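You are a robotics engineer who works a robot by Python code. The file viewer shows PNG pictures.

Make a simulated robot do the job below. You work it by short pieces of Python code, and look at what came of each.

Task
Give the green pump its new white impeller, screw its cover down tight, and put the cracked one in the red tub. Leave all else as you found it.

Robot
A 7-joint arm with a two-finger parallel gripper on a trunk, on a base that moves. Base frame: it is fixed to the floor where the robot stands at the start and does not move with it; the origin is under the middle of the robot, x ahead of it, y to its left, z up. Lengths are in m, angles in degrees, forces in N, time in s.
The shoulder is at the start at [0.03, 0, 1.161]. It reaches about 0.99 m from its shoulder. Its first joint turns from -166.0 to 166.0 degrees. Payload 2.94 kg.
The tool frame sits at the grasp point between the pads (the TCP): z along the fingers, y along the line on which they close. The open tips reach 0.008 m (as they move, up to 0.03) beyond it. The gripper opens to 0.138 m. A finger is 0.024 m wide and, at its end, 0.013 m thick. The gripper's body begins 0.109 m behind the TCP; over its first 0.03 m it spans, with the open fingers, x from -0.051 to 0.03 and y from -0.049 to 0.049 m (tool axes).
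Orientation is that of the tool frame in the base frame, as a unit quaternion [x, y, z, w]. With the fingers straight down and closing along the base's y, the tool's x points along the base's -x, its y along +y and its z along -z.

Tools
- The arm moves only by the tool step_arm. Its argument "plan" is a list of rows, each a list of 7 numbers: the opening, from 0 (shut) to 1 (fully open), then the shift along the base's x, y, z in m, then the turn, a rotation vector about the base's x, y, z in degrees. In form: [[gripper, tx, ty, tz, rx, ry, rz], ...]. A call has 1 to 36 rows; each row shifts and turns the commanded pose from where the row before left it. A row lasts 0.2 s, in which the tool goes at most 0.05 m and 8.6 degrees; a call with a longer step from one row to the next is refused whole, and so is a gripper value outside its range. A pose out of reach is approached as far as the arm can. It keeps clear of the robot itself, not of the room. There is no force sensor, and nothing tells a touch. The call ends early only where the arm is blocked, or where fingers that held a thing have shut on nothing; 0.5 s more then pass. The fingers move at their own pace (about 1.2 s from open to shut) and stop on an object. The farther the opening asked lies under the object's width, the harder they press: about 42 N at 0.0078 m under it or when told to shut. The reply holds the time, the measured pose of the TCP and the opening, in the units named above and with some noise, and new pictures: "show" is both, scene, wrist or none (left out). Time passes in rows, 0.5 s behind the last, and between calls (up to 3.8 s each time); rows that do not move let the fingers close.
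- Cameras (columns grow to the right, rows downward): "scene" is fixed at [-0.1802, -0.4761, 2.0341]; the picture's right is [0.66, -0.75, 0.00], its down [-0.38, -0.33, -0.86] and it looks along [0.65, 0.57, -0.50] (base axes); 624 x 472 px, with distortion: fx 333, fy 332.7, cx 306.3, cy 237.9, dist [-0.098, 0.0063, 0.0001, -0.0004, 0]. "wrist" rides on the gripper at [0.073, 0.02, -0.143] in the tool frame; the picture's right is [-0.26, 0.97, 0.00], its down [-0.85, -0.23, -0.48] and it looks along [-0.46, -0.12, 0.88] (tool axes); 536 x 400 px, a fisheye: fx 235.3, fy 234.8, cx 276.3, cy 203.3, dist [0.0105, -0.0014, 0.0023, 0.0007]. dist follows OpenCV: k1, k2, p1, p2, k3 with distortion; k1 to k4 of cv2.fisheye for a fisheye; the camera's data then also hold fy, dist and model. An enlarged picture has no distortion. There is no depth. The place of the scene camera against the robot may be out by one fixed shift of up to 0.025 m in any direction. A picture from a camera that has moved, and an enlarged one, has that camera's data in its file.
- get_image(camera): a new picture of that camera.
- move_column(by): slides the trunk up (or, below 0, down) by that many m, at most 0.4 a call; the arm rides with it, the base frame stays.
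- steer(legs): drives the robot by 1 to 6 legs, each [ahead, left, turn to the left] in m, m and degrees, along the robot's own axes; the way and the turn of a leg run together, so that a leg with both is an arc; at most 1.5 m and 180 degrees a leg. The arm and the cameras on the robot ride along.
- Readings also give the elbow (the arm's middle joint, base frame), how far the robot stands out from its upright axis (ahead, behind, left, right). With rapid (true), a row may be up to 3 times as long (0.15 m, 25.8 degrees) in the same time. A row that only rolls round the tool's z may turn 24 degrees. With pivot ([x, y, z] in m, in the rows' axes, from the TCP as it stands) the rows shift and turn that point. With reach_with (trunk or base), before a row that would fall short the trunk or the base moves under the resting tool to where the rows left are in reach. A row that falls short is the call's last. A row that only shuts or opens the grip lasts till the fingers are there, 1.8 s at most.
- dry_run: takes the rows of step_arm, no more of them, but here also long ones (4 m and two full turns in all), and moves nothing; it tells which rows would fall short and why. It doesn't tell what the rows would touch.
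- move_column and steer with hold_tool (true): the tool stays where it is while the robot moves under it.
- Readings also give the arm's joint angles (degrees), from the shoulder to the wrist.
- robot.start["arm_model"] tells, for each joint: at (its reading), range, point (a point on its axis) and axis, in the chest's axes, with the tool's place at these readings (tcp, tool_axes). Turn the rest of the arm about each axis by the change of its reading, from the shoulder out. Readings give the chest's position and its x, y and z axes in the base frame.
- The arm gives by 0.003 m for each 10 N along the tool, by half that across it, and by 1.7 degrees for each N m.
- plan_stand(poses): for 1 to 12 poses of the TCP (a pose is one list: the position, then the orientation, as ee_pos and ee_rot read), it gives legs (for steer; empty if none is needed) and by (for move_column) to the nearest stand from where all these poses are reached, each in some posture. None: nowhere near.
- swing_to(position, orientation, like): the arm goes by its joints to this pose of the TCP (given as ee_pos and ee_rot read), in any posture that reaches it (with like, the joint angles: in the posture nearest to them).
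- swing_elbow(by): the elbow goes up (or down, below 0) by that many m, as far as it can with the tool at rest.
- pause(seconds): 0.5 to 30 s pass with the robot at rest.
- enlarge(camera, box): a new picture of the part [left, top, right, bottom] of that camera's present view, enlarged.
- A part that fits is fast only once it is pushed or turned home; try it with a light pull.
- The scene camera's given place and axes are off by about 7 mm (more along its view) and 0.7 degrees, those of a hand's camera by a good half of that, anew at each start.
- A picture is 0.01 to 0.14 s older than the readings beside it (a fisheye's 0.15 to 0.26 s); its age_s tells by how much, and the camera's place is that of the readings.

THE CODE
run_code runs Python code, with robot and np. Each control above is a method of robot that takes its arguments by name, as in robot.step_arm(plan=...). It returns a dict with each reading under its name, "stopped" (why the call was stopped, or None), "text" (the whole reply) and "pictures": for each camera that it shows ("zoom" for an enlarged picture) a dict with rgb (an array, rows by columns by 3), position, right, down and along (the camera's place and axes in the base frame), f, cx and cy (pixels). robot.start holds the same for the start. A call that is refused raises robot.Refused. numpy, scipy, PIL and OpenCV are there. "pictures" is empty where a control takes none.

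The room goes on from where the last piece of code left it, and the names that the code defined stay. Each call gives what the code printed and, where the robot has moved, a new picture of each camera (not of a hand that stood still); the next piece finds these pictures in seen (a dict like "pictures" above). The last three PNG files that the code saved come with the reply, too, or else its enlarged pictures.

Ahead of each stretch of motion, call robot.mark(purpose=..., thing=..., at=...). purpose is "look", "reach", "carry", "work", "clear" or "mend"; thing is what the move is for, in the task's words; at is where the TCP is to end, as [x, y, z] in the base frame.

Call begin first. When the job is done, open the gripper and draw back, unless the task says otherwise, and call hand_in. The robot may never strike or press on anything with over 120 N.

Request:
begin()

```text
The code runs in /workdir/runs/start0.
time: 0.0
ee_pos: [0.2559, -0.233, 1.1729]
ee_rot: [0.0, 1.0, 0.0, 0.0]
opening: 0.1379
joint angles: [56.5, -8.5, 9.5, 116.8, 1.5, 71.6, -47.5]
elbow: [0.0222, 0.0189, 1.5226]
trunk travel left (down, up): [-0.381, 0.072]
robot x, y, heading: [0.0004, -0.0024, -0.1]
stands out: [0.307, 0.283, 0.283, 0.326]
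chest position: [0.0002, -0.0006, 1.1599]
chest axes: [[1.0, 0.0, 0.0], [0.0, 1.0, 0.0], [0.0, 0.0, 1.0]]
at 0 s; pictures: scene, wrist
```

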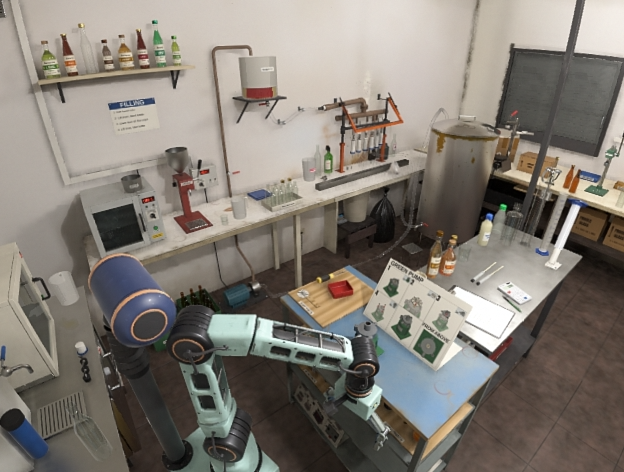

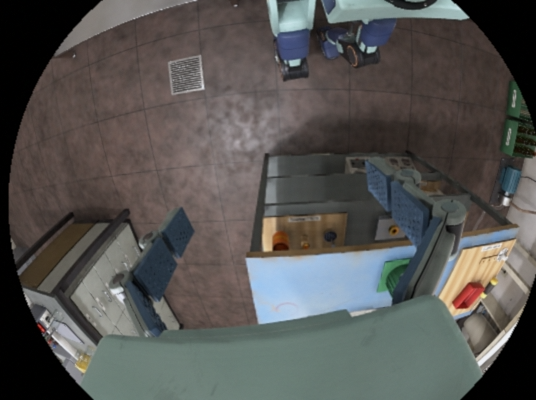

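```python
print(robot.start.keys())
print(robot.start['arm_model'])
print(robot.start['text'])
r=robot.enlarge(camera='scene',box=[350,250,480,370])
r=robot.enlarge(camera='scene',box=[270,250,400,360])
r=robot.enlarge(camera='wrist',box=[240,140,536,340])
```

```text
dict_keys(['stopped', 'text', 'time', 'ee_pos', 'ee_rot', 'opening', 'joint angles', 'elbow', 'trunk travel left (down, up)', 'robot x, y, heading', 'stands out', 'chest position', 'chest axes', 'pictures', 'arm_model'])
{'at': [56.51, -8.52, 9.55, 116.8, 1.48, 71.59, -47.53], 'range': [[-164.0, 164.0], [-84.0, 118.0], [-147.0, 147.0], [2.0, 147.0], [-164.0, 164.0], [-115.0, 115.0], [-172.0, 172.0]], 'point': [[0.03, 0.0, -0.14], [0.03, 0.0, 0.0], [0.0212, 0.0133, 0.1068], [0.0237, 0.0198, 0.361], [0.1034, -0.066, 0.3581], [0.2559, -0.2326, 0.2831], [0.2559, -0.2326, 0.2131]], 'axis': [[0.0, 0.0, -1.0], [0.8339, 0.5519, 0.0], [-0.0817, 0.1235, 0.989], [0.7319, 0.681, -0.0246], [0.6407, -0.7, -0.3155], [0.7376, 0.6753, -0.0001], [0.0002, -0.0004, -1.0]], 'slides': [False, False, False, False, False, False, False], 'tcp': [0.256, -0.2327, 0.0111], 'tool_axes': [[-1.0, 0.0, -0.0002], [0.0, 1.0, -0.0004], [0.0002, -0.0004, -1.0]]}
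time: 0.0
ee_pos: [0.2559, -0.233, 1.1729]
ee_rot: [0.0, 1.0, 0.0, 0.0]
opening: 0.1379
joint angles: [56.5, -8.5, 9.5, 116.8, 1.5, 71.6, -47.5]
elbow: [0.0222, 0.0189, 1.5226]
trunk travel left (down, up): [-0.381, 0.072]
robot x, y, heading: [0.0004, -0.0024, -0.1]
stands out: [0.307, 0.283, 0.283, 0.326]
chest position: [0.0002, -0.0006, 1.1599]
chest axes: [[1.0, 0.0, 0.0], [0.0, 1.0, 0.0], [0.0, 0.0, 1.0]]
at 0 s; pictures: 002_zoom.png, 003_zoom.png, 004_zoom.png
```

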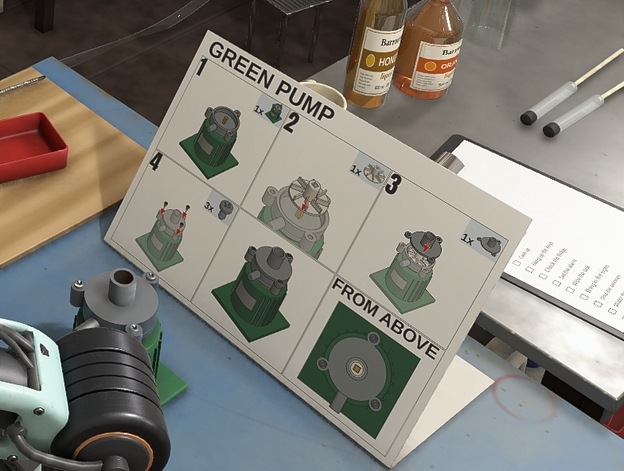

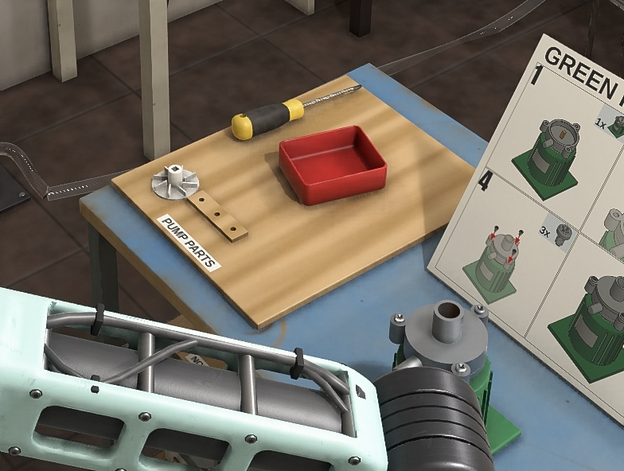

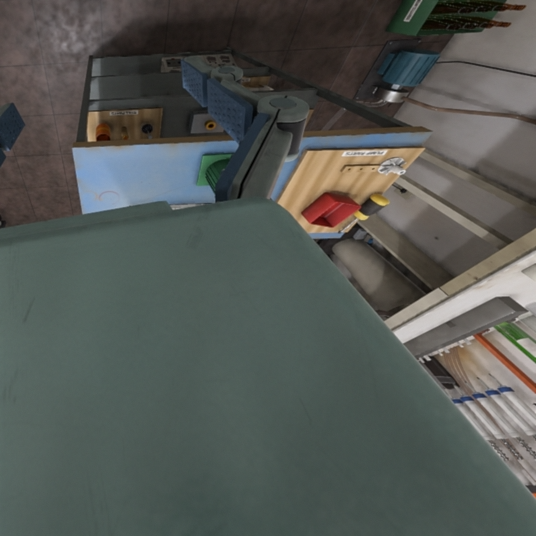

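```python
r1=robot.enlarge(camera='scene',box=[348,312,388,352])
r2=robot.enlarge(camera='scene',box=[296,276,332,312])
r3=robot.enlarge(camera='scene',box=[312,260,356,296])
for r in (r1,r2,r3):
    print({k:v for k,v in r['pictures']['zoom'].items() if k!='rgb'})
print({k:v for k,v in robot.start['pictures']['wrist'].items() if k!='rgb'})
print({k:v for k,v in robot.start['pictures']['scene'].items() if k!='rgb'})
```

```text
{'position': array([-0.1802, -0.4761,  2.0341]), 'right': array([ 0.6612, -0.7502,  0.    ]), 'down': array([-0.3769, -0.3322, -0.8646]), 'along': array([ 0.6486,  0.5717, -0.5025]), 'f': 3772.7, 'cx': -397.2, 'cy': -845.9, 'age_s': 0.117}
{'position': array([-0.1802, -0.4761,  2.0341]), 'right': array([ 0.6612, -0.7502,  0.    ]), 'down': array([-0.3769, -0.3322, -0.8646]), 'along': array([ 0.6486,  0.5717, -0.5025]), 'f': 4231.6, 'cx': 213.2, 'cy': -480.8, 'age_s': 0.117}
{'position': array([-0.1802, -0.4761,  2.0341]), 'right': array([ 0.6612, -0.7502,  0.    ]), 'down': array([-0.3769, -0.3322, -0.8646]), 'along': array([ 0.6486,  0.5717, -0.5025]), 'f': 4231.6, 'cx': -42.1, 'cy': -276.4, 'age_s': 0.117}
{'position': array([ 0.183 , -0.2131,  1.3148]), 'right': array([ 0.2625,  0.965 , -0.0021]), 'down': array([ 0.8484, -0.2297,  0.477 ]), 'along': array([ 0.4598, -0.1269, -0.8789]), 'f': 235.3, 'cx': 276.3, 'cy': 203.3, 'fy': 234.8, 'dist': array([ 0.0105, -0.0014,  0.0023,  0.0007]), 'model': 'fisheye', 'age_s': 0.167}
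{'position': array([-0.1802, -0.4761,  2.0341]), 'right': array([ 0.6612, -0.7502,  0.    ]), 'down': array([-0.3769, -0.3322, -0.8646]), 'along': array([ 0.6486,  0.5717, -0.5025]), 'f': 333.0, 'cx': 306.3, 'cy': 237.9, 'fy': 332.7, 'dist': array([-0.098 ,  0.0063,  0.0001, -0.0004,  0.    ]), 'model': 'radial', 'age_s': 0.117}
at 0 s; pictures: 005_zoom.png, 006_zoom.png, 007_zoom.png
```

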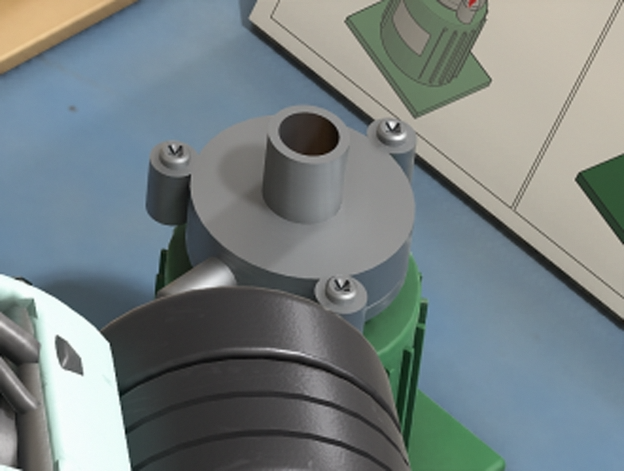

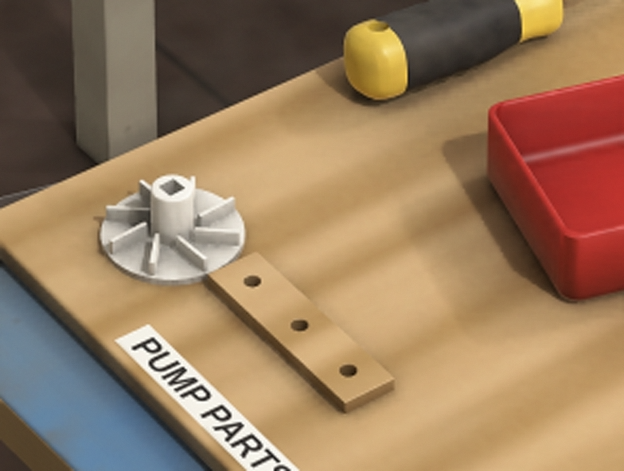

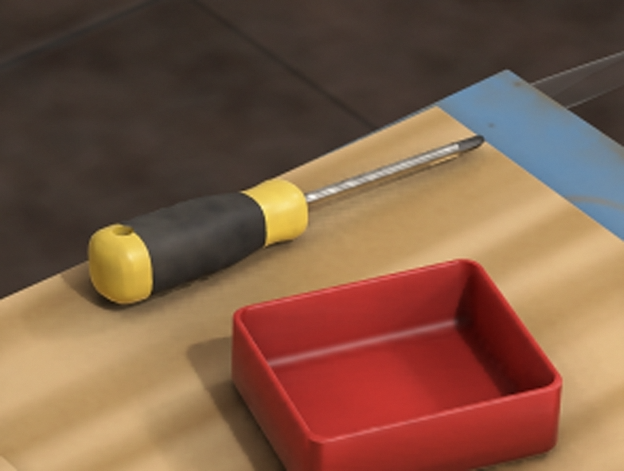

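```python
c1=robot.enlarge(camera='scene',box=[378,260,434,306])
c2=robot.enlarge(camera='scene',box=[405,285,465,345])
c3=robot.enlarge(camera='scene',box=[368,280,420,326])
```

```text
at 0 s; pictures: 008_zoom.png, 009_zoom.png, 010_zoom.png
```

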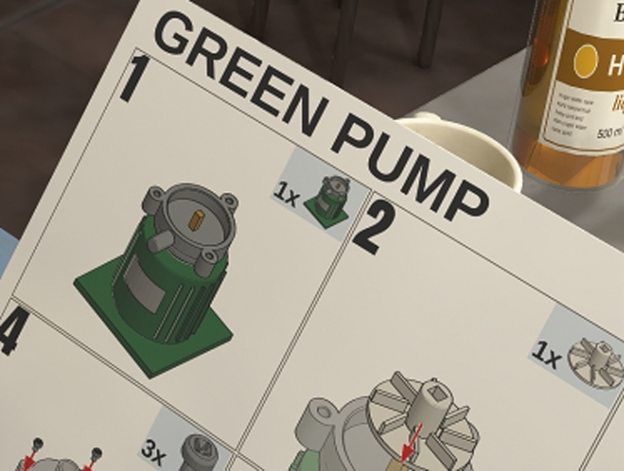

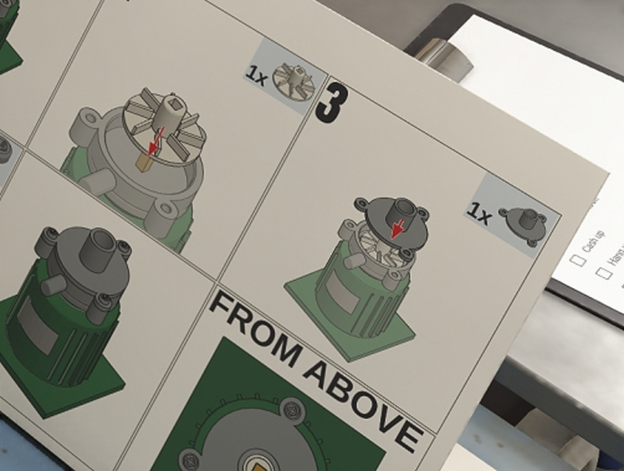

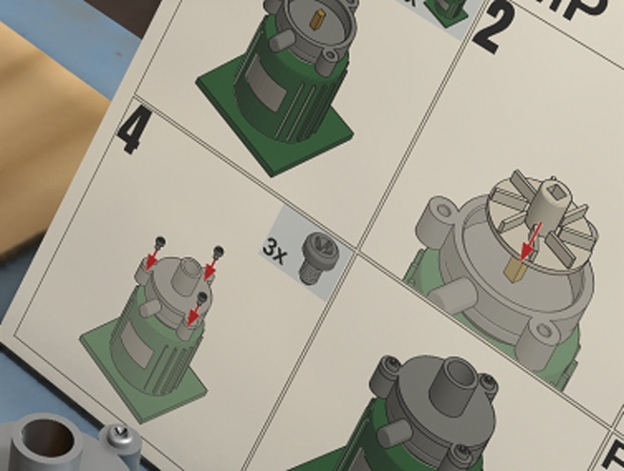

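```python
w1=robot.enlarge(camera='wrist',box=[470,235,520,285])
w2=robot.enlarge(camera='wrist',box=[440,260,510,330])
w3=robot.enlarge(camera='wrist',box=[340,220,440,320])
for r in (w1,w2,w3):
    print({k:v for k,v in r['pictures']['zoom'].items() if k!='rgb'}, r['pictures']['zoom']['rgb'].shape)
```

```text
{'position': array([ 0.183 , -0.2131,  1.3148]), 'right': array([ 0.2625,  0.965 , -0.0021]), 'down': array([ 0.8484, -0.2297,  0.477 ]), 'along': array([ 0.4598, -0.1269, -0.8789]), 'f': 784.3, 'cx': -843.2, 'cy': -33.1, 'age_s': 0.167} (536, 536, 3)
{'position': array([ 0.183 , -0.2131,  1.3148]), 'right': array([ 0.2625,  0.965 , -0.0021]), 'down': array([ 0.8484, -0.2297,  0.477 ]), 'along': array([ 0.4598, -0.1269, -0.8789]), 'f': 577.5, 'cx': -490.8, 'cy': -96.2, 'age_s': 0.167} (536, 536, 3)
{'position': array([ 0.183 , -0.2131,  1.3148]), 'right': array([ 0.2625,  0.965 , -0.0021]), 'down': array([ 0.8484, -0.2297,  0.477 ]), 'along': array([ 0.4598, -0.1269, -0.8789]), 'f': 830.3, 'cx': -230.9, 'cy': -36.4, 'age_s': 0.167} (536, 536, 3)
at 0 s; pictures: 011_zoom.png, 012_zoom.png, 013_zoom.png
```

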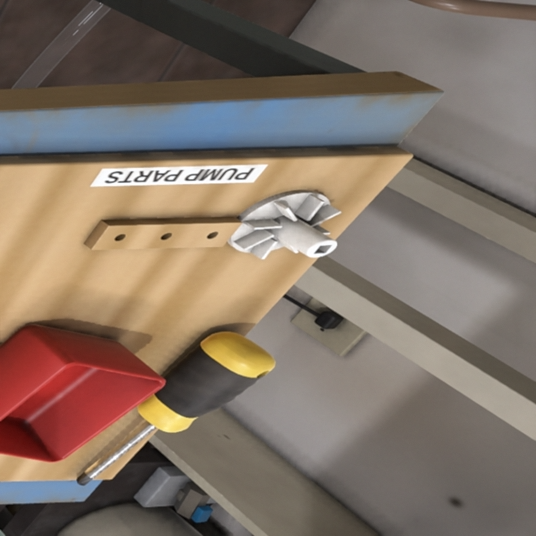

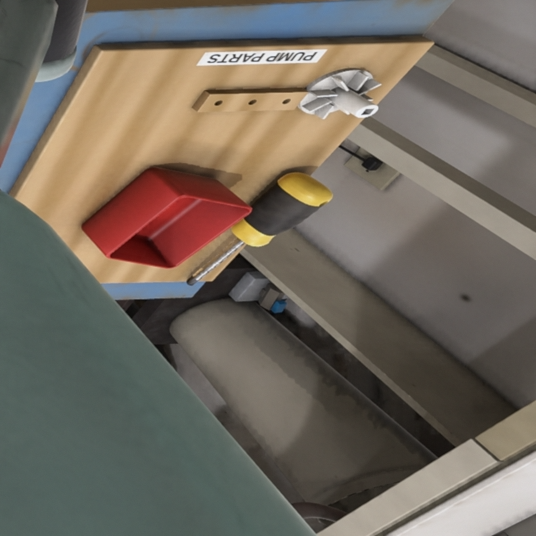

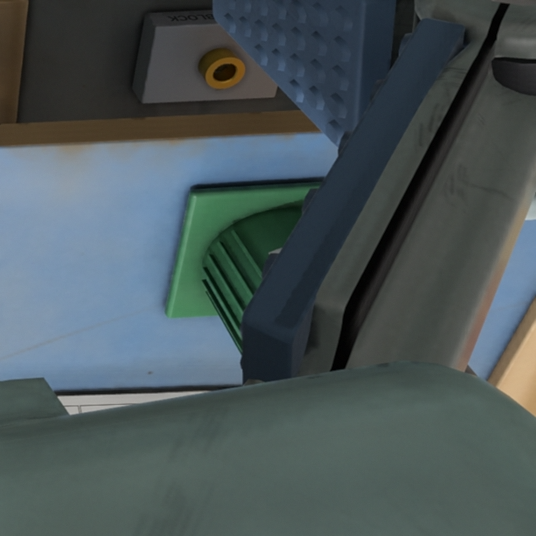

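```python
from scipy.spatial.transform import Rotation as Rot
from scipy.optimize import least_squares
import cv2
from PIL import Image
np.set_printoptions(precision=4,suppress=True,linewidth=160)
def Z(r): return r['pictures']['zoom']
def ray(p,u,v):
    m=p.get('model')
    if m=='fisheye':
        K=np.array([[p['f'],0,p['cx']],[0,p['fy'],p['cy']],[0,0,1]])
        x,y=cv2.fisheye.undistortPoints(np.array([[[u,v]]],float),K,np.array(p['dist']))[0,0]
    elif m=='radial':
        K=np.array([[p['f'],0,p['cx']],[0,p['fy'],p['cy']],[0,0,1]])
        x,y=cv2.undistortPoints(np.array([[[u,v]]],float),K,np.array(p['dist']))[0,0]
    else:
        x=(u-p['cx'])/p['f']; y=(v-p['cy'])/p['f']
    d=x*np.array(p['right'])+y*np.array(p['down'])+np.array(p['along'])
    return np.array(p['position'],float), d/np.linalg.norm(d)
def tri(*rays):
    A=np.zeros((3,3));b=np.zeros(3)
    for o,d in rays:
        M=np.eye(3)-np.outer(d,d);A+=M;b+=M@o
    x=np.linalg.solve(A,b)
    return x,[round(float(np.linalg.norm(np.cross(x-o,d))),4) for o,d in rays]
def onz(r,z):
    o,d=r; return o+d*(z-o[2])/d[2]
pts={'imp top':((Z(r2),172,186),(Z(w1),323,249)),
'hole1':((Z(r2),252,281),(Z(w1),213,235)),
'hole2':((Z(r2),299,325),(Z(w1),166,236)),
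'hole3':((Z(r2),348,371),(Z(w1),120,237)),
'sd tip':((Z(r3),483,140),(Z(w1),79,482)),
'sd hole':((Z(r3),121,230),(Z(w1),263,375)),
'tub corner':((Z(r3),237,311),(Z(w1),163,381)),
'label':((Z(r2),148,325),(Z(w1),250,183)),
'label2':((Z(r2),116,343),(Z(w1),267,165)),
}
for k,v in pts.items(): print(k,*tri(*[ray(*a) for a in v]))
for z in (1.0,0.95,0.9):
    print(z,[onz(ray(Z(r1),*a),z) for a in [(175,152),(392,128),(341,287),(309,133)]])
```

```text
imp top [0.8078 0.4325 0.9386] [0.012, 0.012]
hole1 [0.8037 0.386  0.9184] [0.0119, 0.0119]
hole2 [0.798  0.3563 0.9168] [0.0117, 0.0117]
hole3 [0.791  0.3253 0.9163] [0.0117, 0.0117]
sd tip [1.1428 0.3909 0.9068] [0.0138, 0.0138]
sd hole [0.9452 0.4392 0.9405] [0.012, 0.012]
tub corner [0.9368 0.3705 0.9385] [0.0125, 0.0125]
label [0.7612 0.4018 0.9135] [0.0107, 0.0107]
label2 [0.7408 0.4006 0.9177] [0.0112, 0.0112]
1.0 [array([0.7379, 0.0472, 1.    ]), array([ 0.8025, -0.0073,  1.    ]), array([ 0.7218, -0.0349,  1.    ]), array([0.7795, 0.0149, 1.    ])]
0.95 [array([0.7823, 0.0726, 0.95  ]), array([0.85  , 0.0154, 0.95  ]), array([ 0.7654, -0.0136,  0.95  ]), array([0.8259, 0.0386, 0.95  ])]
0.9 [array([0.8267, 0.0979, 0.9   ]), array([0.8975, 0.0381, 0.9   ]), array([0.8091, 0.0077, 0.9   ]), array([0.8724, 0.0623, 0.9   ])]
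at 0 s; pictures: none, as the robot has not moved
```

```python
W0=robot.start['pictures']['wrist'];S0=robot.start['pictures']['scene']
for uv in [(247,258),(517,238),(380,251)]:
    print(uv,onz(ray(W0,*uv),0.90))
print(onz(ray(Z(w1),443,92),0.90))
for uv in [(266,154),(410,152)]:
    print(uv,onz(ray(W0,*uv),0.0))
print('base',[onz(ray(Z(w3),*uv),0.905) for uv in [(191,188),(166,318),(322,181)]])
a=robot.enlarge(camera='scene',box=[150,250,510,472])
b=robot.enlarge(camera='wrist',box=[230,130,430,280])
c=robot.enlarge(camera='scene',box=[410,325,450,365])
```

```text
(247, 258) [ 0.5239 -0.3783  0.9   ]
(517, 238) [0.7645 0.5272 0.9   ]
(380, 251) [ 0.5962 -0.0614  0.9   ]
[0.7106 0.5169 0.9   ]
(266, 154) [ 0.5415 -0.3751  0.    ]
(410, 152) [ 0.7338  0.5174 -0.    ]
base [array([ 0.6318, -0.0487,  0.905 ]), array([ 0.7571, -0.0699,  0.905 ]), array([0.6478, 0.034 , 0.905 ])]
at 0 s; pictures: 014_zoom.png, 015_zoom.png, 016_zoom.png
```

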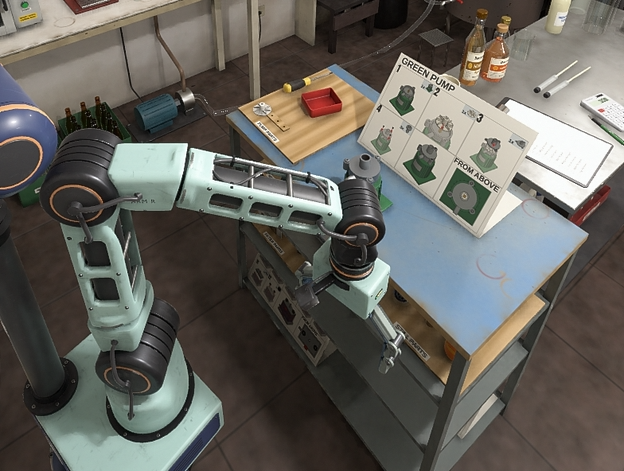

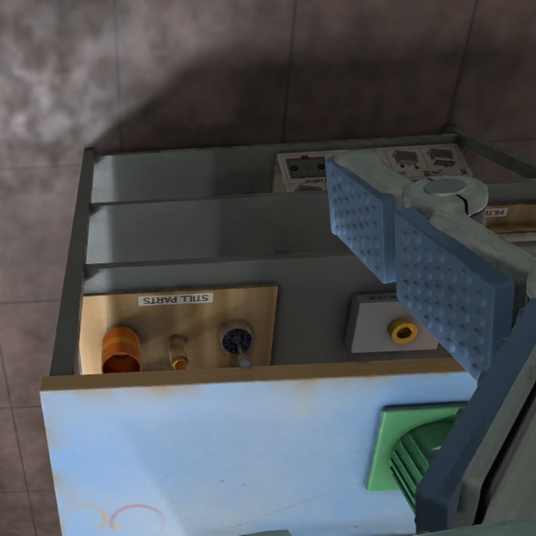

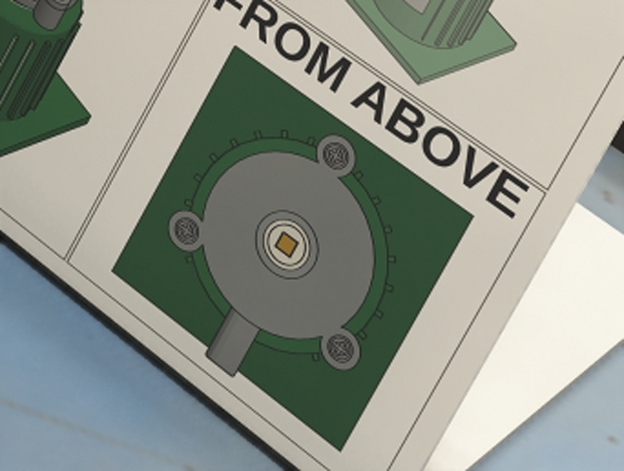

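```python
robot.mark(purpose='reach',thing='screwdriver on the bench by the green pump',at=[0.484,-0.012,1.173])
r=robot.steer(legs=[[0.252,0.2955,-11.8]])
print(r['text'])
print({k:v for k,v in r['pictures']['scene'].items() if k!='rgb'})
```

```text
time: 3.3
ee_pos: [0.485, -0.0173, 1.1732]
ee_rot: [0.108, 0.994, 0.0, 0.0]
opening: 0.1379
joint angles: [56.5, -8.5, 9.5, 116.8, 1.5, 71.6, -47.5]
elbow: [0.3106, 0.2801, 1.5216]
trunk travel left (down, up): [-0.381, 0.072]
robot x, y, heading: [0.286, 0.2672, -12.2]
stands out: [0.307, 0.283, 0.283, 0.326]
chest position: [0.2843, 0.2641, 1.161]
chest axes: [[0.9766, -0.2149, -0.0001], [0.2149, 0.9766, -0.0001], [0.0002, 0.0001, 1.0]]
{'position': array([-0.1802, -0.4761,  2.0341]), 'right': array([ 0.6612, -0.7502,  0.    ]), 'down': array([-0.3769, -0.3322, -0.8646]), 'along': array([ 0.6486,  0.5717, -0.5025]), 'f': 333.0, 'cx': 306.3, 'cy': 237.9, 'fy': 332.7, 'dist': array([-0.098 ,  0.0063,  0.0001, -0.0004,  0.    ]), 'model': 'radial', 'age_s': 0.102}
at 3 s; pictures: scene, wrist
```

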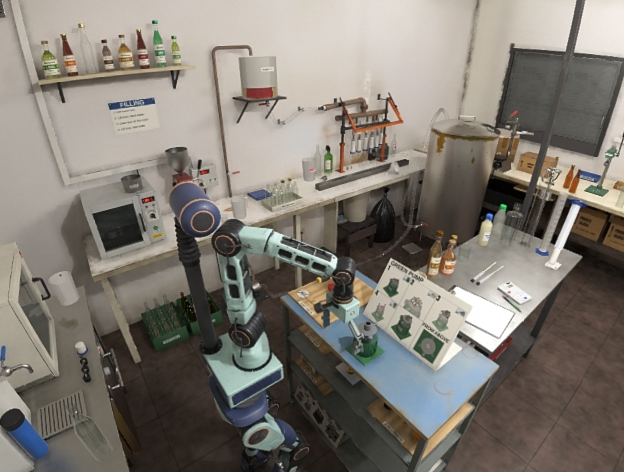

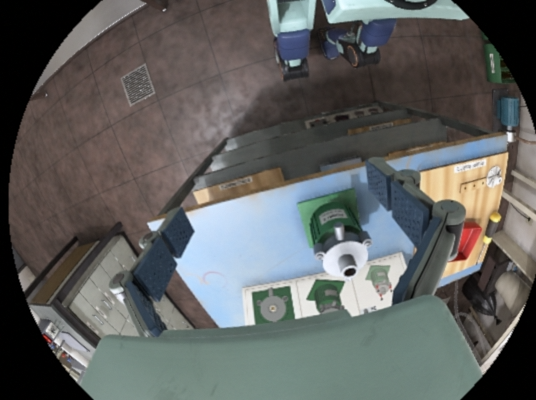

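```python
SH=[]
def shot(cam,box,name=None):
    r=robot.enlarge(camera=cam,box=[int(round(b)) for b in box]); p=dict(r['pictures']['zoom']); p['cam']=cam;p['box']=box
    for k in ('ee_pos','ee_rot','joint angles','time','opening'):
        p[k]=r.get(k)
    SH.append(p); p['id']=len(SH)-1
    return p
for i in range(6):
    r=robot.get_image(camera='wrist'); p=r['pictures']['wrist']
    print(r.get('time'),r.get('ee_pos'),r.get('ee_rot'),r.get('joint angles'),repr(p['position']),repr(p['along']))
print(r['text'])
A1=shot('wrist',[305,210,385,290]);A2=shot('wrist',[450,155,520,245]);A3=shot('scene',[335,312,400,368])
```

```text
None None None None array([0.419 , 0.0161, 1.3147]) array([ 0.4218, -0.222 , -0.8791])
None None None None array([0.419 , 0.0161, 1.3147]) array([ 0.4218, -0.222 , -0.8791])
None None None None array([0.419 , 0.0161, 1.3147]) array([ 0.4218, -0.222 , -0.8791])
None None None None array([0.419 , 0.0161, 1.3147]) array([ 0.4218, -0.222 , -0.8791])
None None None None array([0.419 , 0.0161, 1.3147]) array([ 0.4218, -0.222 , -0.8791])
None None None None array([0.419 , 0.0161, 1.3147]) array([ 0.4218, -0.222 , -0.8791])
taken
at 3 s; pictures: 025_zoom.png, 026_zoom.png, 027_zoom.png
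```

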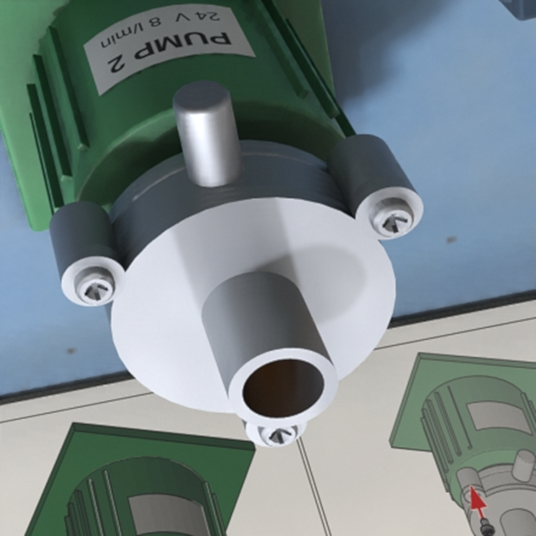

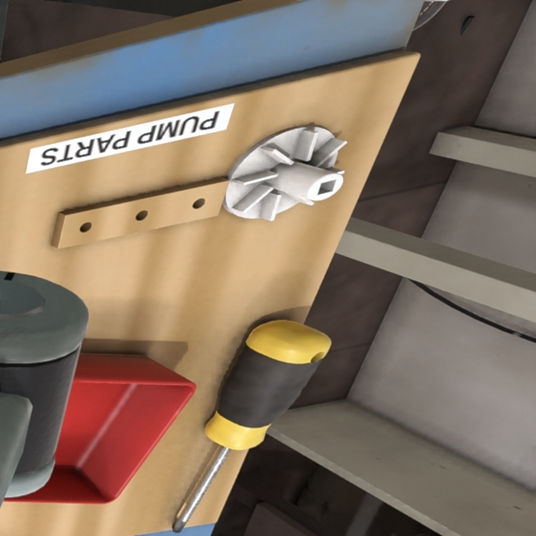

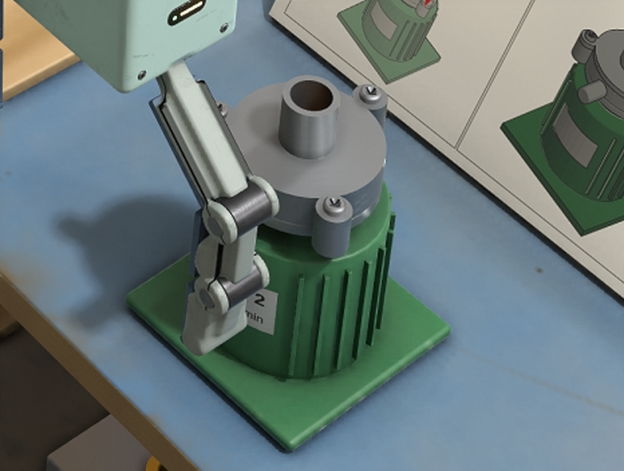

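```python
def proj(p,X):
    X=np.atleast_2d(X)-np.array(p['position'])
    c=np.stack([X@np.array(p['right']),X@np.array(p['down']),X@np.array(p['along'])],1)
    m=p.get('model')
    if m=='fisheye':
        rr=np.hypot(c[:,0],c[:,1]); th=np.arctan2(rr,c[:,2]); k=p['dist']
        td=th*(1+k[0]*th**2+k[1]*th**4+k[2]*th**6+k[3]*th**8)
        out=np.stack([p['f']*td*c[:,0]/rr+p['cx'],p['fy']*td*c[:,1]/rr+p['cy']],1)
    elif m=='radial':
        x=c[:,0]/c[:,2];y=c[:,1]/c[:,2];r2_=x*x+y*y;k=p['dist'];g=1+k[0]*r2_+k[1]*r2_**2
        out=np.stack([p['f']*(x*g+2*k[2]*x*y+k[3]*(r2_+2*x*x))+p['cx'],p['fy']*(y*g+k[2]*(r2_+2*y*y)+2*k[3]*x*y)+p['cy']],1)
    else:
        out=np.stack([p['f']*c[:,0]/c[:,2]+p['cx'],p['f']*c[:,1]/c[:,2]+p['cy']],1)
    return out[0] if len(out)==1 else out
obs={'imp top':[(Z(r2),172,186),(Z(w1),323,249),(A2,327,187)],
'hole1':[(Z(r2),252,281),(Z(w1),213,235),(A2,199,203)],
'hole2':[(Z(r2),299,325),(Z(w1),166,236),(A2,142,215)],
'hole3':[(Z(r2),348,371),(Z(w1),120,237),(A2,86,227)],
'sd tip':[(Z(r3),483,140),(Z(w1),79,482),(A2,175,531)],
'sd hole':[(Z(r3),121,230),(Z(w1),263,375),(A2,318,357)],
'tub corner':[(Z(r3),237,311),(Z(w1),163,381),(A2,194,385)],
'label':[(Z(r2),148,325),(Z(w1),250,183),(A2,225,130)],
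'label2':[(Z(r2),116,343),(Z(w1),267,165),(A2,236,102)],
'sL':[(Z(r1),175,151),(A1,396,223)],
'sB':[(Z(r1),392,127),(A1,278,436)],
'sR':[(Z(r1),342,286),(A1,97,291)],
'inlet':[(Z(r1),309,133),(A1,283,387)],
'baseFR':[(A3,291,446),(Z(w3),191,188)],
'baseBR':[(A3,451,325),(Z(w3),166,318),(A1,31,232)],
'spot':[(A3,539,270),(Z(w3),150,372),(A1,71,351)],
}
def scorr(p,x):
    q=dict(p); R=Rot.from_rotvec(x[3:6]).as_matrix()
    q['position']=np.array(p['position'])+x[:3]
    for k in('right','down','along'): q[k]=R@np.array(p[k])
    return q
def isscene(p): return p['position'][2]>2
def f(x):
    res=[]
    for k,v in obs.items():
        rs=[ray(scorr(p,x) if isscene(p) else p,u,w) for p,u,w in v]
        X,_=tri(*rs)
        for o,d in rs: res+=list(np.cross(X-o,d)/0.001)
    return np.r_[res,x[:3]/0.015,x[3:]/0.012]
s=least_squares(f,np.zeros(6));print(s.x[:3],np.degrees(s.x[3:]))
SC=s.x
for k,v in obs.items():
    print(k,*tri(*[ray(scorr(p,SC) if isscene(p) else p,u,w) for p,u,w in v]))
A4=shot('wrist',[345,222,389,266]);A5=shot('wrist',[300,235,344,279])
print(A1['f'],A4['f'],A5['f'])
```

```text
[ 0.0118  0.0097 -0.0153] [0.2544 0.4498 0.5714]
imp top [0.7968 0.4364 0.9377] [0.0003, 0.0011, 0.0009]
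hole1 [0.7918 0.3893 0.9187] [0.0001, 0.0009, 0.0009]
hole2 [0.7851 0.3588 0.9181] [0.0001, 0.0008, 0.0008]
hole3 [0.7774 0.3274 0.9185] [0.0001, 0.0009, 0.0009]
sd tip [1.102  0.3796 0.9215] [0.0006, 0.0012, 0.0006]
sd hole [0.9232 0.4355 0.9459] [0.0006, 0.0003, 0.0008]
tub corner [0.9119 0.3656 0.9462] [0.0004, 0.0008, 0.0007]
label [0.7533 0.4085 0.9106] [0.0008, 0.0002, 0.0008]
label2 [0.7348 0.4095 0.9134] [0.0005, 0.0004, 0.0006]
sL [0.6866 0.0411 1.0378] [0.0002, 0.0002]
sB [ 0.7448 -0.0114  1.0402] [0.0, 0.0]
sR [ 0.672  -0.0372  1.0379] [0.0002, 0.0002]
inlet [ 0.7016 -0.0022  1.0631] [0.0003, 0.0003]
baseFR [ 0.6465 -0.0433  0.8916] [0.0, 0.0]
baseBR [ 0.7482 -0.0722  0.9121] [0.0006, 0.0006, 0.0003]
spot [ 0.819  -0.0844  0.9038] [0.0005, 0.0007, 0.0007]
1339.3 1999.5 1999.5
at 3 s; pictures: 028_zoom.png, 029_zoom.png
```

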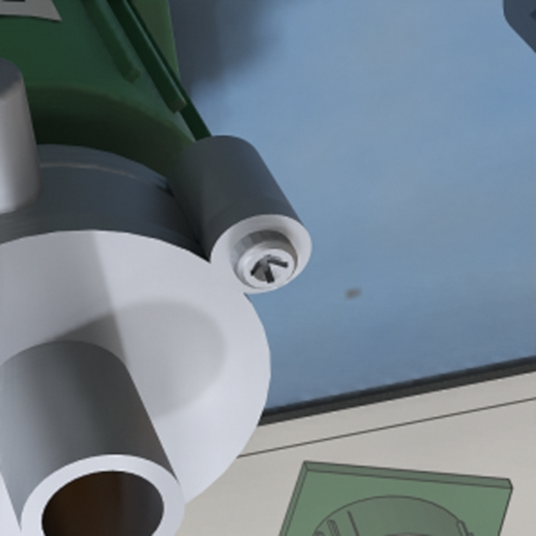

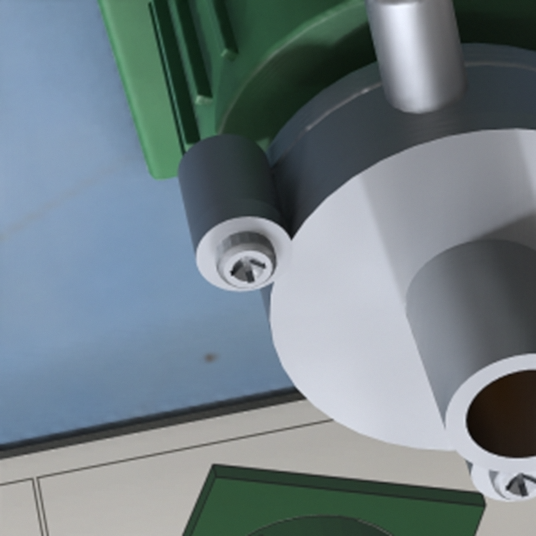

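```python
AM=robot.start['arm_model']
Q0=np.array(AM['at']);AX=np.array(AM['axis']);AX/=np.linalg.norm(AX,axis=1)[:,None];PT=np.array(AM['point']);RNG=np.array(AM['range'])
CH=np.array([0.2843,0.2641,1.161]);CR=Rot.from_euler('z',-12.41,degrees=True).as_matrix()
def fk(q,full=False):
    R=np.eye(3);t=np.zeros(3);P=[]
    for i in range(7):
        P.append(R@PT[i]+t)
        Ri=Rot.from_rotvec(AX[i]*np.radians(q[i]-Q0[i])).as_matrix()
        t=t+R@(PT[i]-Ri@PT[i]);R=R@Ri
    p=CH+CR@(R@np.array(AM['tcp'])+t);Rt=CR@R@np.array(AM['tool_axes']).T
    if full: return p,Rt,[CH+CR@x for x in P]
    return p,Rt
def ik(p,R,q0,w=0.0005):
    def f(q):
        a,B=fk(q); return np.r_[(a-p)*10,Rot.from_matrix(B@R.T).as_rotvec()*3,(q-q0)*w]
    s=least_squares(f,np.clip(q0,RNG[:,0]+.01,RNG[:,1]-.01),bounds=(RNG[:,0],RNG[:,1]))
    return s.x,np.abs(s.fun[:6]).max()
def Rz(a): return Rot.from_euler('z',a,degrees=True).as_matrix()
def Ry(a): return Rot.from_euler('y',a,degrees=True).as_matrix()
def Rx(a): return Rot.from_euler('x',a,degrees=True).as_matrix()
RD=np.diag([-1.,1,-1])
def rows_from(poses,p0,R0):
    rows=[]
    for g,p,R in poses:
        rows.append([float(g),*map(float,p-p0),*map(float,np.degrees(Rot.from_matrix(R@R0.T).as_rotvec()))]);p0,R0=p,R
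    return rows
def ease(n,a=0.3):
    t=np.arange(1,n+1)/n; v=1/(1-a)
    return np.where(t<a,v*t*t/(2*a),np.where(t<1-a,v*(t-a/2),1-v*(1-t)**2/(2*a)))
CP=np.array([0.485,-0.0173,1.1728]);CRot=Rz(-12.4)@RD
q=np.array([56.5,-8.5,9.5,116.8,1.5,71.6,-47.5])
print(fk(q))
hd=-17.4;al=25
pre=np.array([0.955,0.426,0.935])+Rz(hd)@np.array([-0.10,0,0.11])
for sg in (1,-1):
    qq=q.copy()
    for s_ in np.linspace(0,1,11)[1:]:
        R=Rz(hd)@Ry(-(90-al)*s_)@Rz((-12.4-hd)*(1-s_)+sg*180*s_)@RD
        mid=np.array([0.58,0.40,1.2])
        p=(1-s_)**2*CP+2*s_*(1-s_)*mid+s_**2*pre
        qq,e=ik(p,R,qq);print(sg,round(s_,1),qq.round(0),round(e,3))
print(repr(list(A1['position'])),list(A1['right']),list(A1['along']))
```

```text
(array([ 0.4842, -0.0182,  1.172 ]), array([[-0.9763,  0.2162,  0.0003],
       [ 0.2162,  0.9763,  0.0003],
       [-0.0002,  0.0003, -1.    ]]))
1 0.1 [ 49. -22.   9. 127.   8.  69. -60.] 0.0
1 0.2 [ 40. -33.  11. 134.  13.  66. -68.] 0.0
1 0.3 [ 30. -40.  17. 139.  16.  61. -73.] 0.0
1 0.4 [ 23. -42.  26. 141.  18.  53. -77.] 0.0
1 0.5 [ 19. -40.  38. 142.  17.  42. -79.] 0.0
1 0.6 [ 24. -37.  54. 140.  13.  31. -81.] 0.0
1 0.7 [ 37. -37.  73. 138.   8.  20. -85.] 0.0
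1 0.8 [ 51. -42.  90. 133.   3.  12. -90.] 0.0
1 0.9 [ 63. -52. 101. 128.  -1.   5. -95.] 0.0
1 1.0 [ 71. -66. 106. 120.  -5.   0. -99.] 0.0
-1 0.1 [ 57. -22.  15. 127.  10.  70. -27.] 0.0
-1 0.2 [ 58. -36.  22. 134.  21.  69.  -8.] 0.0
-1 0.3 [ 59. -49.  29. 139.  33.  70.  13.] 0.0
-1 0.4 [ 59. -61.  37. 141.  46.  71.  34.] 0.0
-1 0.5 [ 60. -72.  44. 142.  58.  72.  58.] 0.0
-1 0.6 [ 60. -81.  52. 140.  70.  70.  82.] 0.0
-1 0.7 [ 58. -84.  62. 138.  77.  60. 107.] 0.0
-1 0.8 [ 58. -84.  73. 133.  83.  47. 131.] 0.0
-1 0.9 [ 62. -84.  84. 128.  89.  33. 153.] 0.0
-1 1.0 [ 68. -84.  94. 120.  94.  19. 172.] 0.001
[np.float64(0.419), np.float64(0.0161), np.float64(1.3147)] [np.float64(0.4637), np.float64(0.886), np.float64(-0.0012)] [np.float64(0.4218), np.float64(-0.222), np.float64(-0.8791)]
at 3 s; pictures: none, as the robot has not moved
```

```python
P_start=CP.copy();mid=np.array([0.70,0.25,1.20])
def path1(s_):
    R=Rz(hd)@Ry(-(90-al)*s_**1.6)@Rz((-12.4-hd)*(1-s_)+180*s_)@RD
    p=(1-s_)**2*P_start+2*s_*(1-s_)*mid+s_**2*pre
    return 1-0.55*s_,p,R
N=30
poses=[path1(s_) for s_ in np.linspace(0,1,N+1)[1:]]
poses2=poses+[(0.45,np.array([0.955,0.426,0.937]),poses[-1][2])]
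rows=rows_from(poses2,CP,CRot)
print(np.linalg.norm(np.array(rows)[:,4:],axis=1).round(1))
r=robot.dry_run(plan=rows);print(r)
```

```text
[5.8 5.9 5.9 5.9 5.9 6.  6.  6.  6.1 6.1 6.1 6.2 6.2 6.2 6.2 6.3 6.3 6.3 6.4 6.4 6.5 6.5 6.5 6.6 6.6 6.6 6.7 6.7 6.7 6.8 0. ]
{'stopped': None, 'text': "would fall short: row 1, 2, 3, 4, 5, 6, 7, 8, 9, 10, 11, 12, 13, 14, 15, 16, 17, 18, 19, 20, 21, 22, 23, 24, 25, 26, 27, 28, 29, 30, 31 (row 1: the arm would meet the robot's body; short by 0.019 m and 5.0 degrees; another posture of the arm reaches the last pose; with reach_with the robot looks for a place from which the rows are in reach)", 'would fall short': "row 1, 2, 3, 4, 5, 6, 7, 8, 9, 10, 11, 12, 13, 14, 15, 16, 17, 18, 19, 20, 21, 22, 23, 24, 25, 26, 27, 28, 29, 30, 31 (row 1: the arm would meet the robot's body; short by 0.019 m and 5.0 degrees; another posture of the arm reaches the last pose; with reach_with the robot looks for a place from which the rows are in reach)", 'pictures': {}}
at 3 s; pictures: scene, wrist
```

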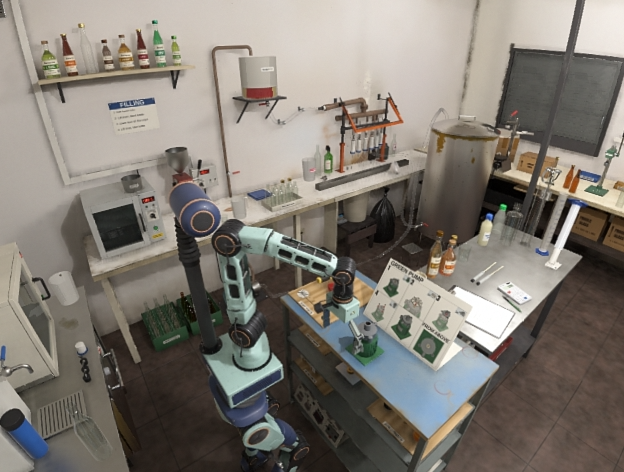

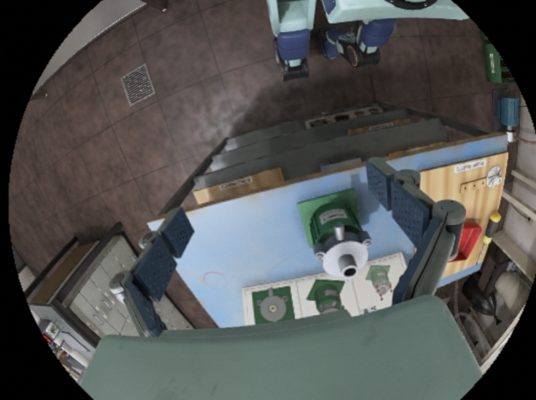

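```python
def bez(P,s_):
    P=[np.array(x,float) for x in P]
    while len(P)>1: P=[(1-s_)*a+s_*b for a,b in zip(P[:-1],P[1:])]
    return P[0]
pre=np.array([0.955,0.426,0.935])+Rz(hd)@np.array([-0.06,0,0.10])
def path1(s_):
    R=Rz(hd)@Ry(-(90-al)*s_**2)@Rz((-12.4-hd)*(1-s_)+180*s_)@RD
    p=bez([P_start,[0.74,-0.03,1.19],[0.80,0.30,1.20],pre],s_)
    return 1-0.55*s_,p,R
poses=[path1(s_) for s_ in np.linspace(0,1,N+1)[1:]]
poses2=poses+[(0.45,np.array([0.955,0.426,0.937]),poses[-1][2])]
rows=rows_from(poses2,CP,CRot)
print(np.linalg.norm(np.array(rows)[:,4:],axis=1).round(1))
r=robot.dry_run(plan=rows);print(r['text'])
for i in range(0,30,2): print(i,poses[i][1])
```

```text
[5.8 5.8 5.8 5.9 5.9 5.9 5.9 5.9 6.  6.  6.  6.1 6.1 6.2 6.2 6.2 6.3 6.4 6.4 6.5 6.5 6.6 6.7 6.7 6.8 6.9 7.  7.1 7.1 7.2 0. ]
every row is in reach
0 [ 0.5099 -0.0174  1.1745]
2 [ 0.5559 -0.0114  1.1776]
4 [0.5973 0.0025 1.18  ]
6 [0.6346 0.0231 1.1815]
8 [0.6681 0.0495 1.1818]
10 [0.6983 0.0809 1.1805]
12 [0.7256 0.1162 1.1775]
14 [0.7503 0.1546 1.1722]
16 [0.773  0.195  1.1646]
18 [0.794  0.2366 1.1542]
20 [0.8137 0.2784 1.1408]
22 [0.8325 0.3195 1.124 ]
24 [0.8509 0.3589 1.1037]
26 [0.8693 0.3957 1.0794]
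28 [0.8881 0.4289 1.0509]
at 3 s; pictures: scene, wrist
```

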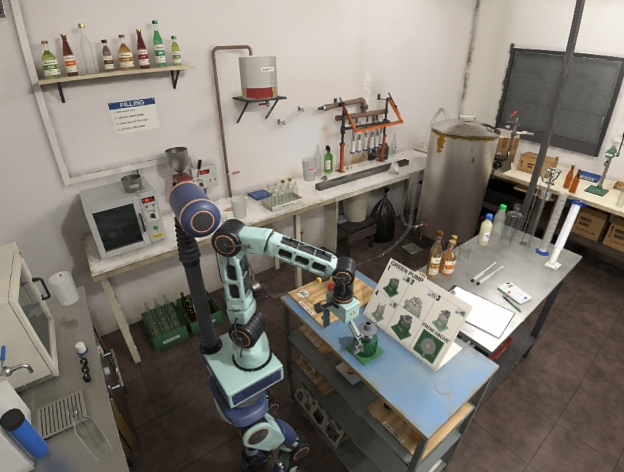

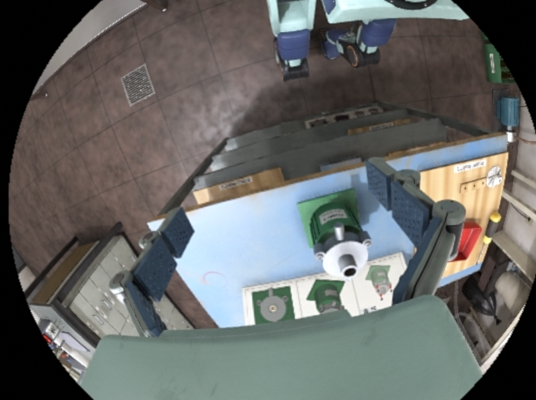

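```python
LOG=[];G=1.0;LAST=None
def go(poses,show='none',quiet=False,**kw):
    global CP,CRot,G,LAST,CH,CR
    for i in range(0,len(poses),36):
        ch=poses[i:i+36]
        r=robot.step_arm(plan=rows_from(ch,CP,CRot),show=show,**kw)
        G,CP,CRot=ch[-1][0],np.array(ch[-1][1],float),np.array(ch[-1][2])
        LAST=r;CH=np.array(r['chest position']);CR=np.array(r['chest axes']).T
        Rm=Rot.from_quat(r['ee_rot']).as_matrix()
        LOG.append(dict(cp=CP.copy(),cR=CRot.copy(),p=np.array(r['ee_pos']),R=Rm,q=np.array(r['joint angles']),t=r['time'],op=r['opening'],ch=CH.copy(),cr=CR.copy()))
        if not quiet or r['stopped']:
            print('t',r['time'],'pos',np.array(r['ee_pos']),'err mm',((np.array(r['ee_pos'])-CP)*1e3).round(1),'rot err',np.degrees(Rot.from_matrix(Rm@CRot.T).as_rotvec()).round(2),'op',r['opening'],'q',np.array(r['joint angles']),'chz',CH[2],r['stopped'])
        if r['stopped']:
            print(r['text']); raise RuntimeError('stopped')
    return r
def shot(cam,box):
    r=robot.enlarge(camera=cam,box=[int(round(b)) for b in box]); p=dict(r['pictures']['zoom']); p['cam']=cam;p['box']=box
    p['log']=len(LOG)-1;p['cp']=CP.copy();p['cR']=CRot.copy()
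    SH.append(p); p['id']=len(SH)-1
    return p
def full(cam):
    p=dict(robot.get_image(camera=cam)['pictures'][cam]);p['cam']=cam;p['log']=len(LOG)-1;p['cp']=CP.copy();p['cR']=CRot.copy()
    return p
CAMP=np.array([0.073,0.02,-0.1425]);CAMR=RD.T@np.stack([W0['right'],W0['down'],W0['along']],1)
def wpred(p=None,R=None):
    p=CP if p is None else p;R=CRot if R is None else R
    w=dict(W0);w['position']=p+R@CAMP;M=R@CAMR;w['right'],w['down'],w['along']=M.T;return w
def look(cam,X,w=60):
    if cam=='wrist':
        u,v=proj(wpred(),X);h=w
        u=np.clip(u,w/2,536-w/2);v=np.clip(v,w/2,400-w/2)
    else:
        u,v=proj(scorr(S0,SC),X);h=w*0.75
    return shot(cam,[u-w/2,v-h/2,u+w/2,v+h/2])
robot.mark(purpose='reach',thing='screwdriver',at=[0.955,0.426,0.937])
r=go(poses[:9])
B1=look('wrist',[0.701,-0.002,1.04],110)
print(B1['position'],B1['f'])
B2=look('scene',[0.701,-0.002,1.04],40)
```

```text
t 5.6 pos [0.6685 0.048  1.1812] err mm [ 0.4 -1.5 -0.6] rot err [-0.02  0.06  0.07] op 0.1153 q [ 40.5   0.8  21.7 106.1   1.   67.4 -71.8] chz 1.161 None
[0.5853 0.0197 1.316 ] 990.8
at 6 s; pictures: scene, wrist, 035_zoom.png, 036_zoom.png
```

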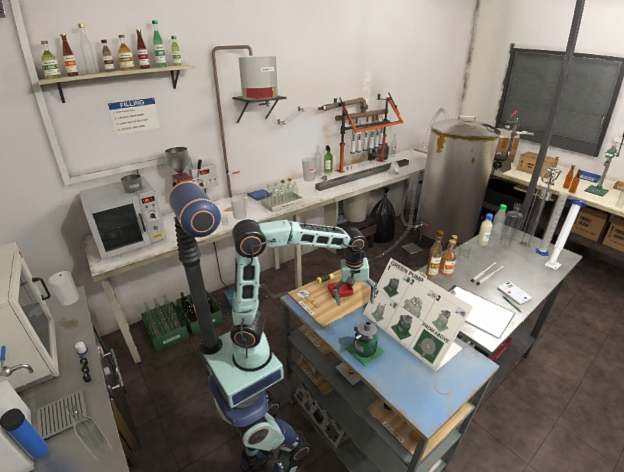

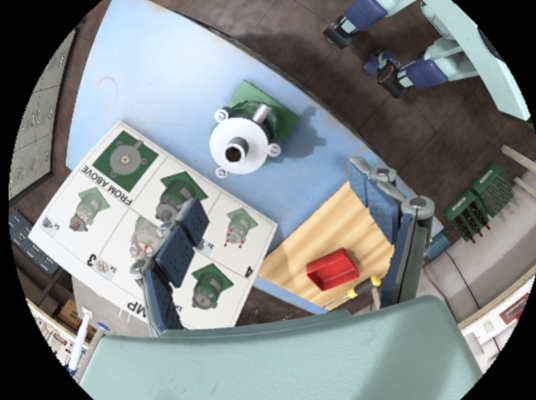

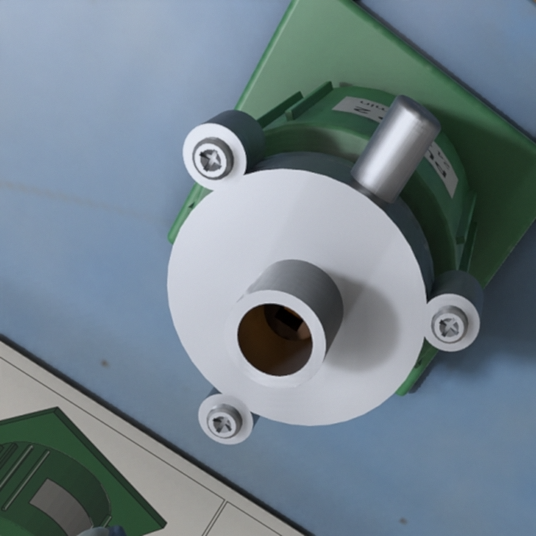

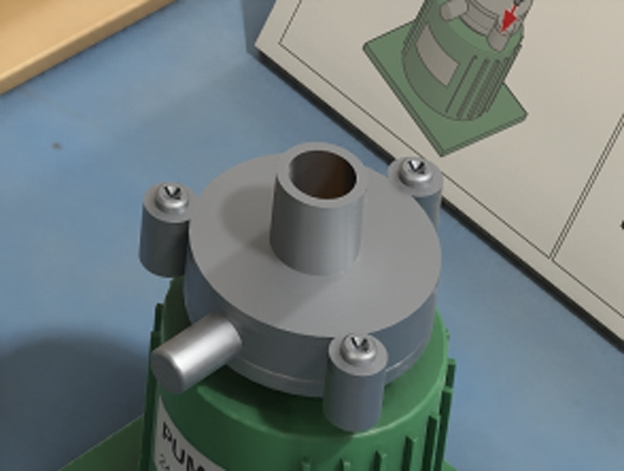

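```python
def ortho(p,c,half,n=400,grid=None):
    # top view: picture right = +x, picture up = +y
    g=(np.arange(n)-(n-1)/2)/(n/2)*half
    X,Y=np.meshgrid(c[0]+g,c[1]-g)
    uv=proj(p,np.stack([X.ravel(),Y.ravel(),np.full(n*n,c[2])],1)).reshape(n,n,2).astype(np.float32)
    im=cv2.remap(np.ascontiguousarray(p['rgb']),uv[...,0],uv[...,1],cv2.INTER_CUBIC)
    if grid:
        k=int(half/grid)
        for i in range(-k,k+1):
            t=int(round((n-1)/2+i*grid/half*n/2));L=14 if i==0 else 6
            for a,b in (((t,0),(t,L)),((t,n-1),(t,n-1-L)),((0,t),(L,t)),((n-1,t),(n-1-L,t))): cv2.line(im,a,b,(255,0,0),1)
    return im
def save(im,name='o.png'): Image.fromarray(np.asarray(im).astype(np.uint8)).save(name)
SCR={'L':np.array([0.6866,0.0411,1.0385]),'B':np.array([0.7448,-0.0114,1.0385]),'R':np.array([0.672,-0.0372,1.0385])}
BS={k:look('wrist',X,40) for k,X in SCR.items()}
B3=look('wrist',[1.0,0.38,0.93],110)
save(np.hstack([ortho(BS[k],SCR[k],0.014,400,0.002) for k in 'LBR']),'o1.png')
save(B3['rgb'],'o2.png')
save(BS['R']['rgb'],'o3.png')
```

```text
at 6 s; pictures: o1.png, o2.png, o3.png
```

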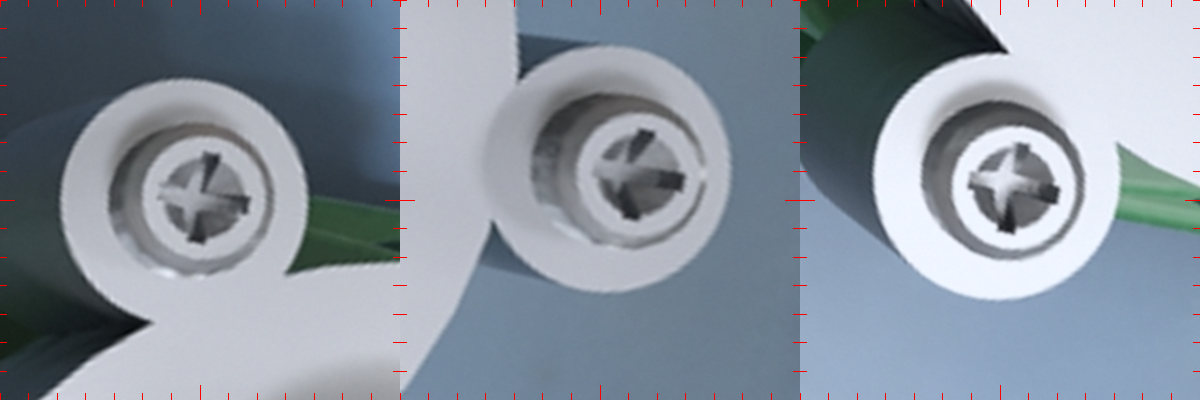

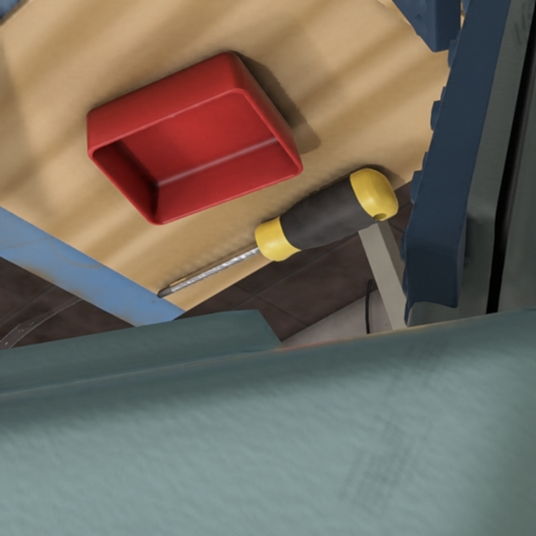

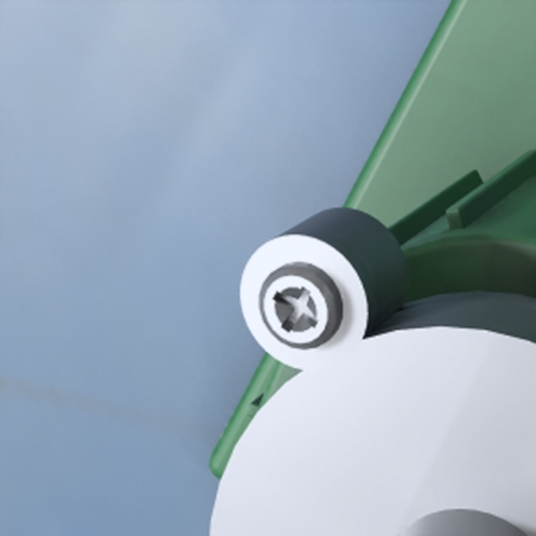

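```python
r=go(poses[9:22])
C1=look('wrist',[1.0,0.41,0.93],130)
C2=look('wrist',[0.79,0.39,0.92],130)
C3=look('wrist',[0.701,-0.002,1.04],70)
CF=full('wrist')
save(C1['rgb'],'o1.png');save(C2['rgb'],'o2.png');save(C3['rgb'],'o3.png')
```

```text
t 8.6 pos [0.8241 0.296  1.1318] err mm [ 0.9 -3.1 -1. ] rot err [-0.32 -0.09 -0.4 ] op 0.082 q [ 12.4   5.4  40.2 119.1 -42.   32.9 -70.2] chz 1.161 None
at 9 s; pictures: scene, wrist, o1.png, o2.png, o3.png
```

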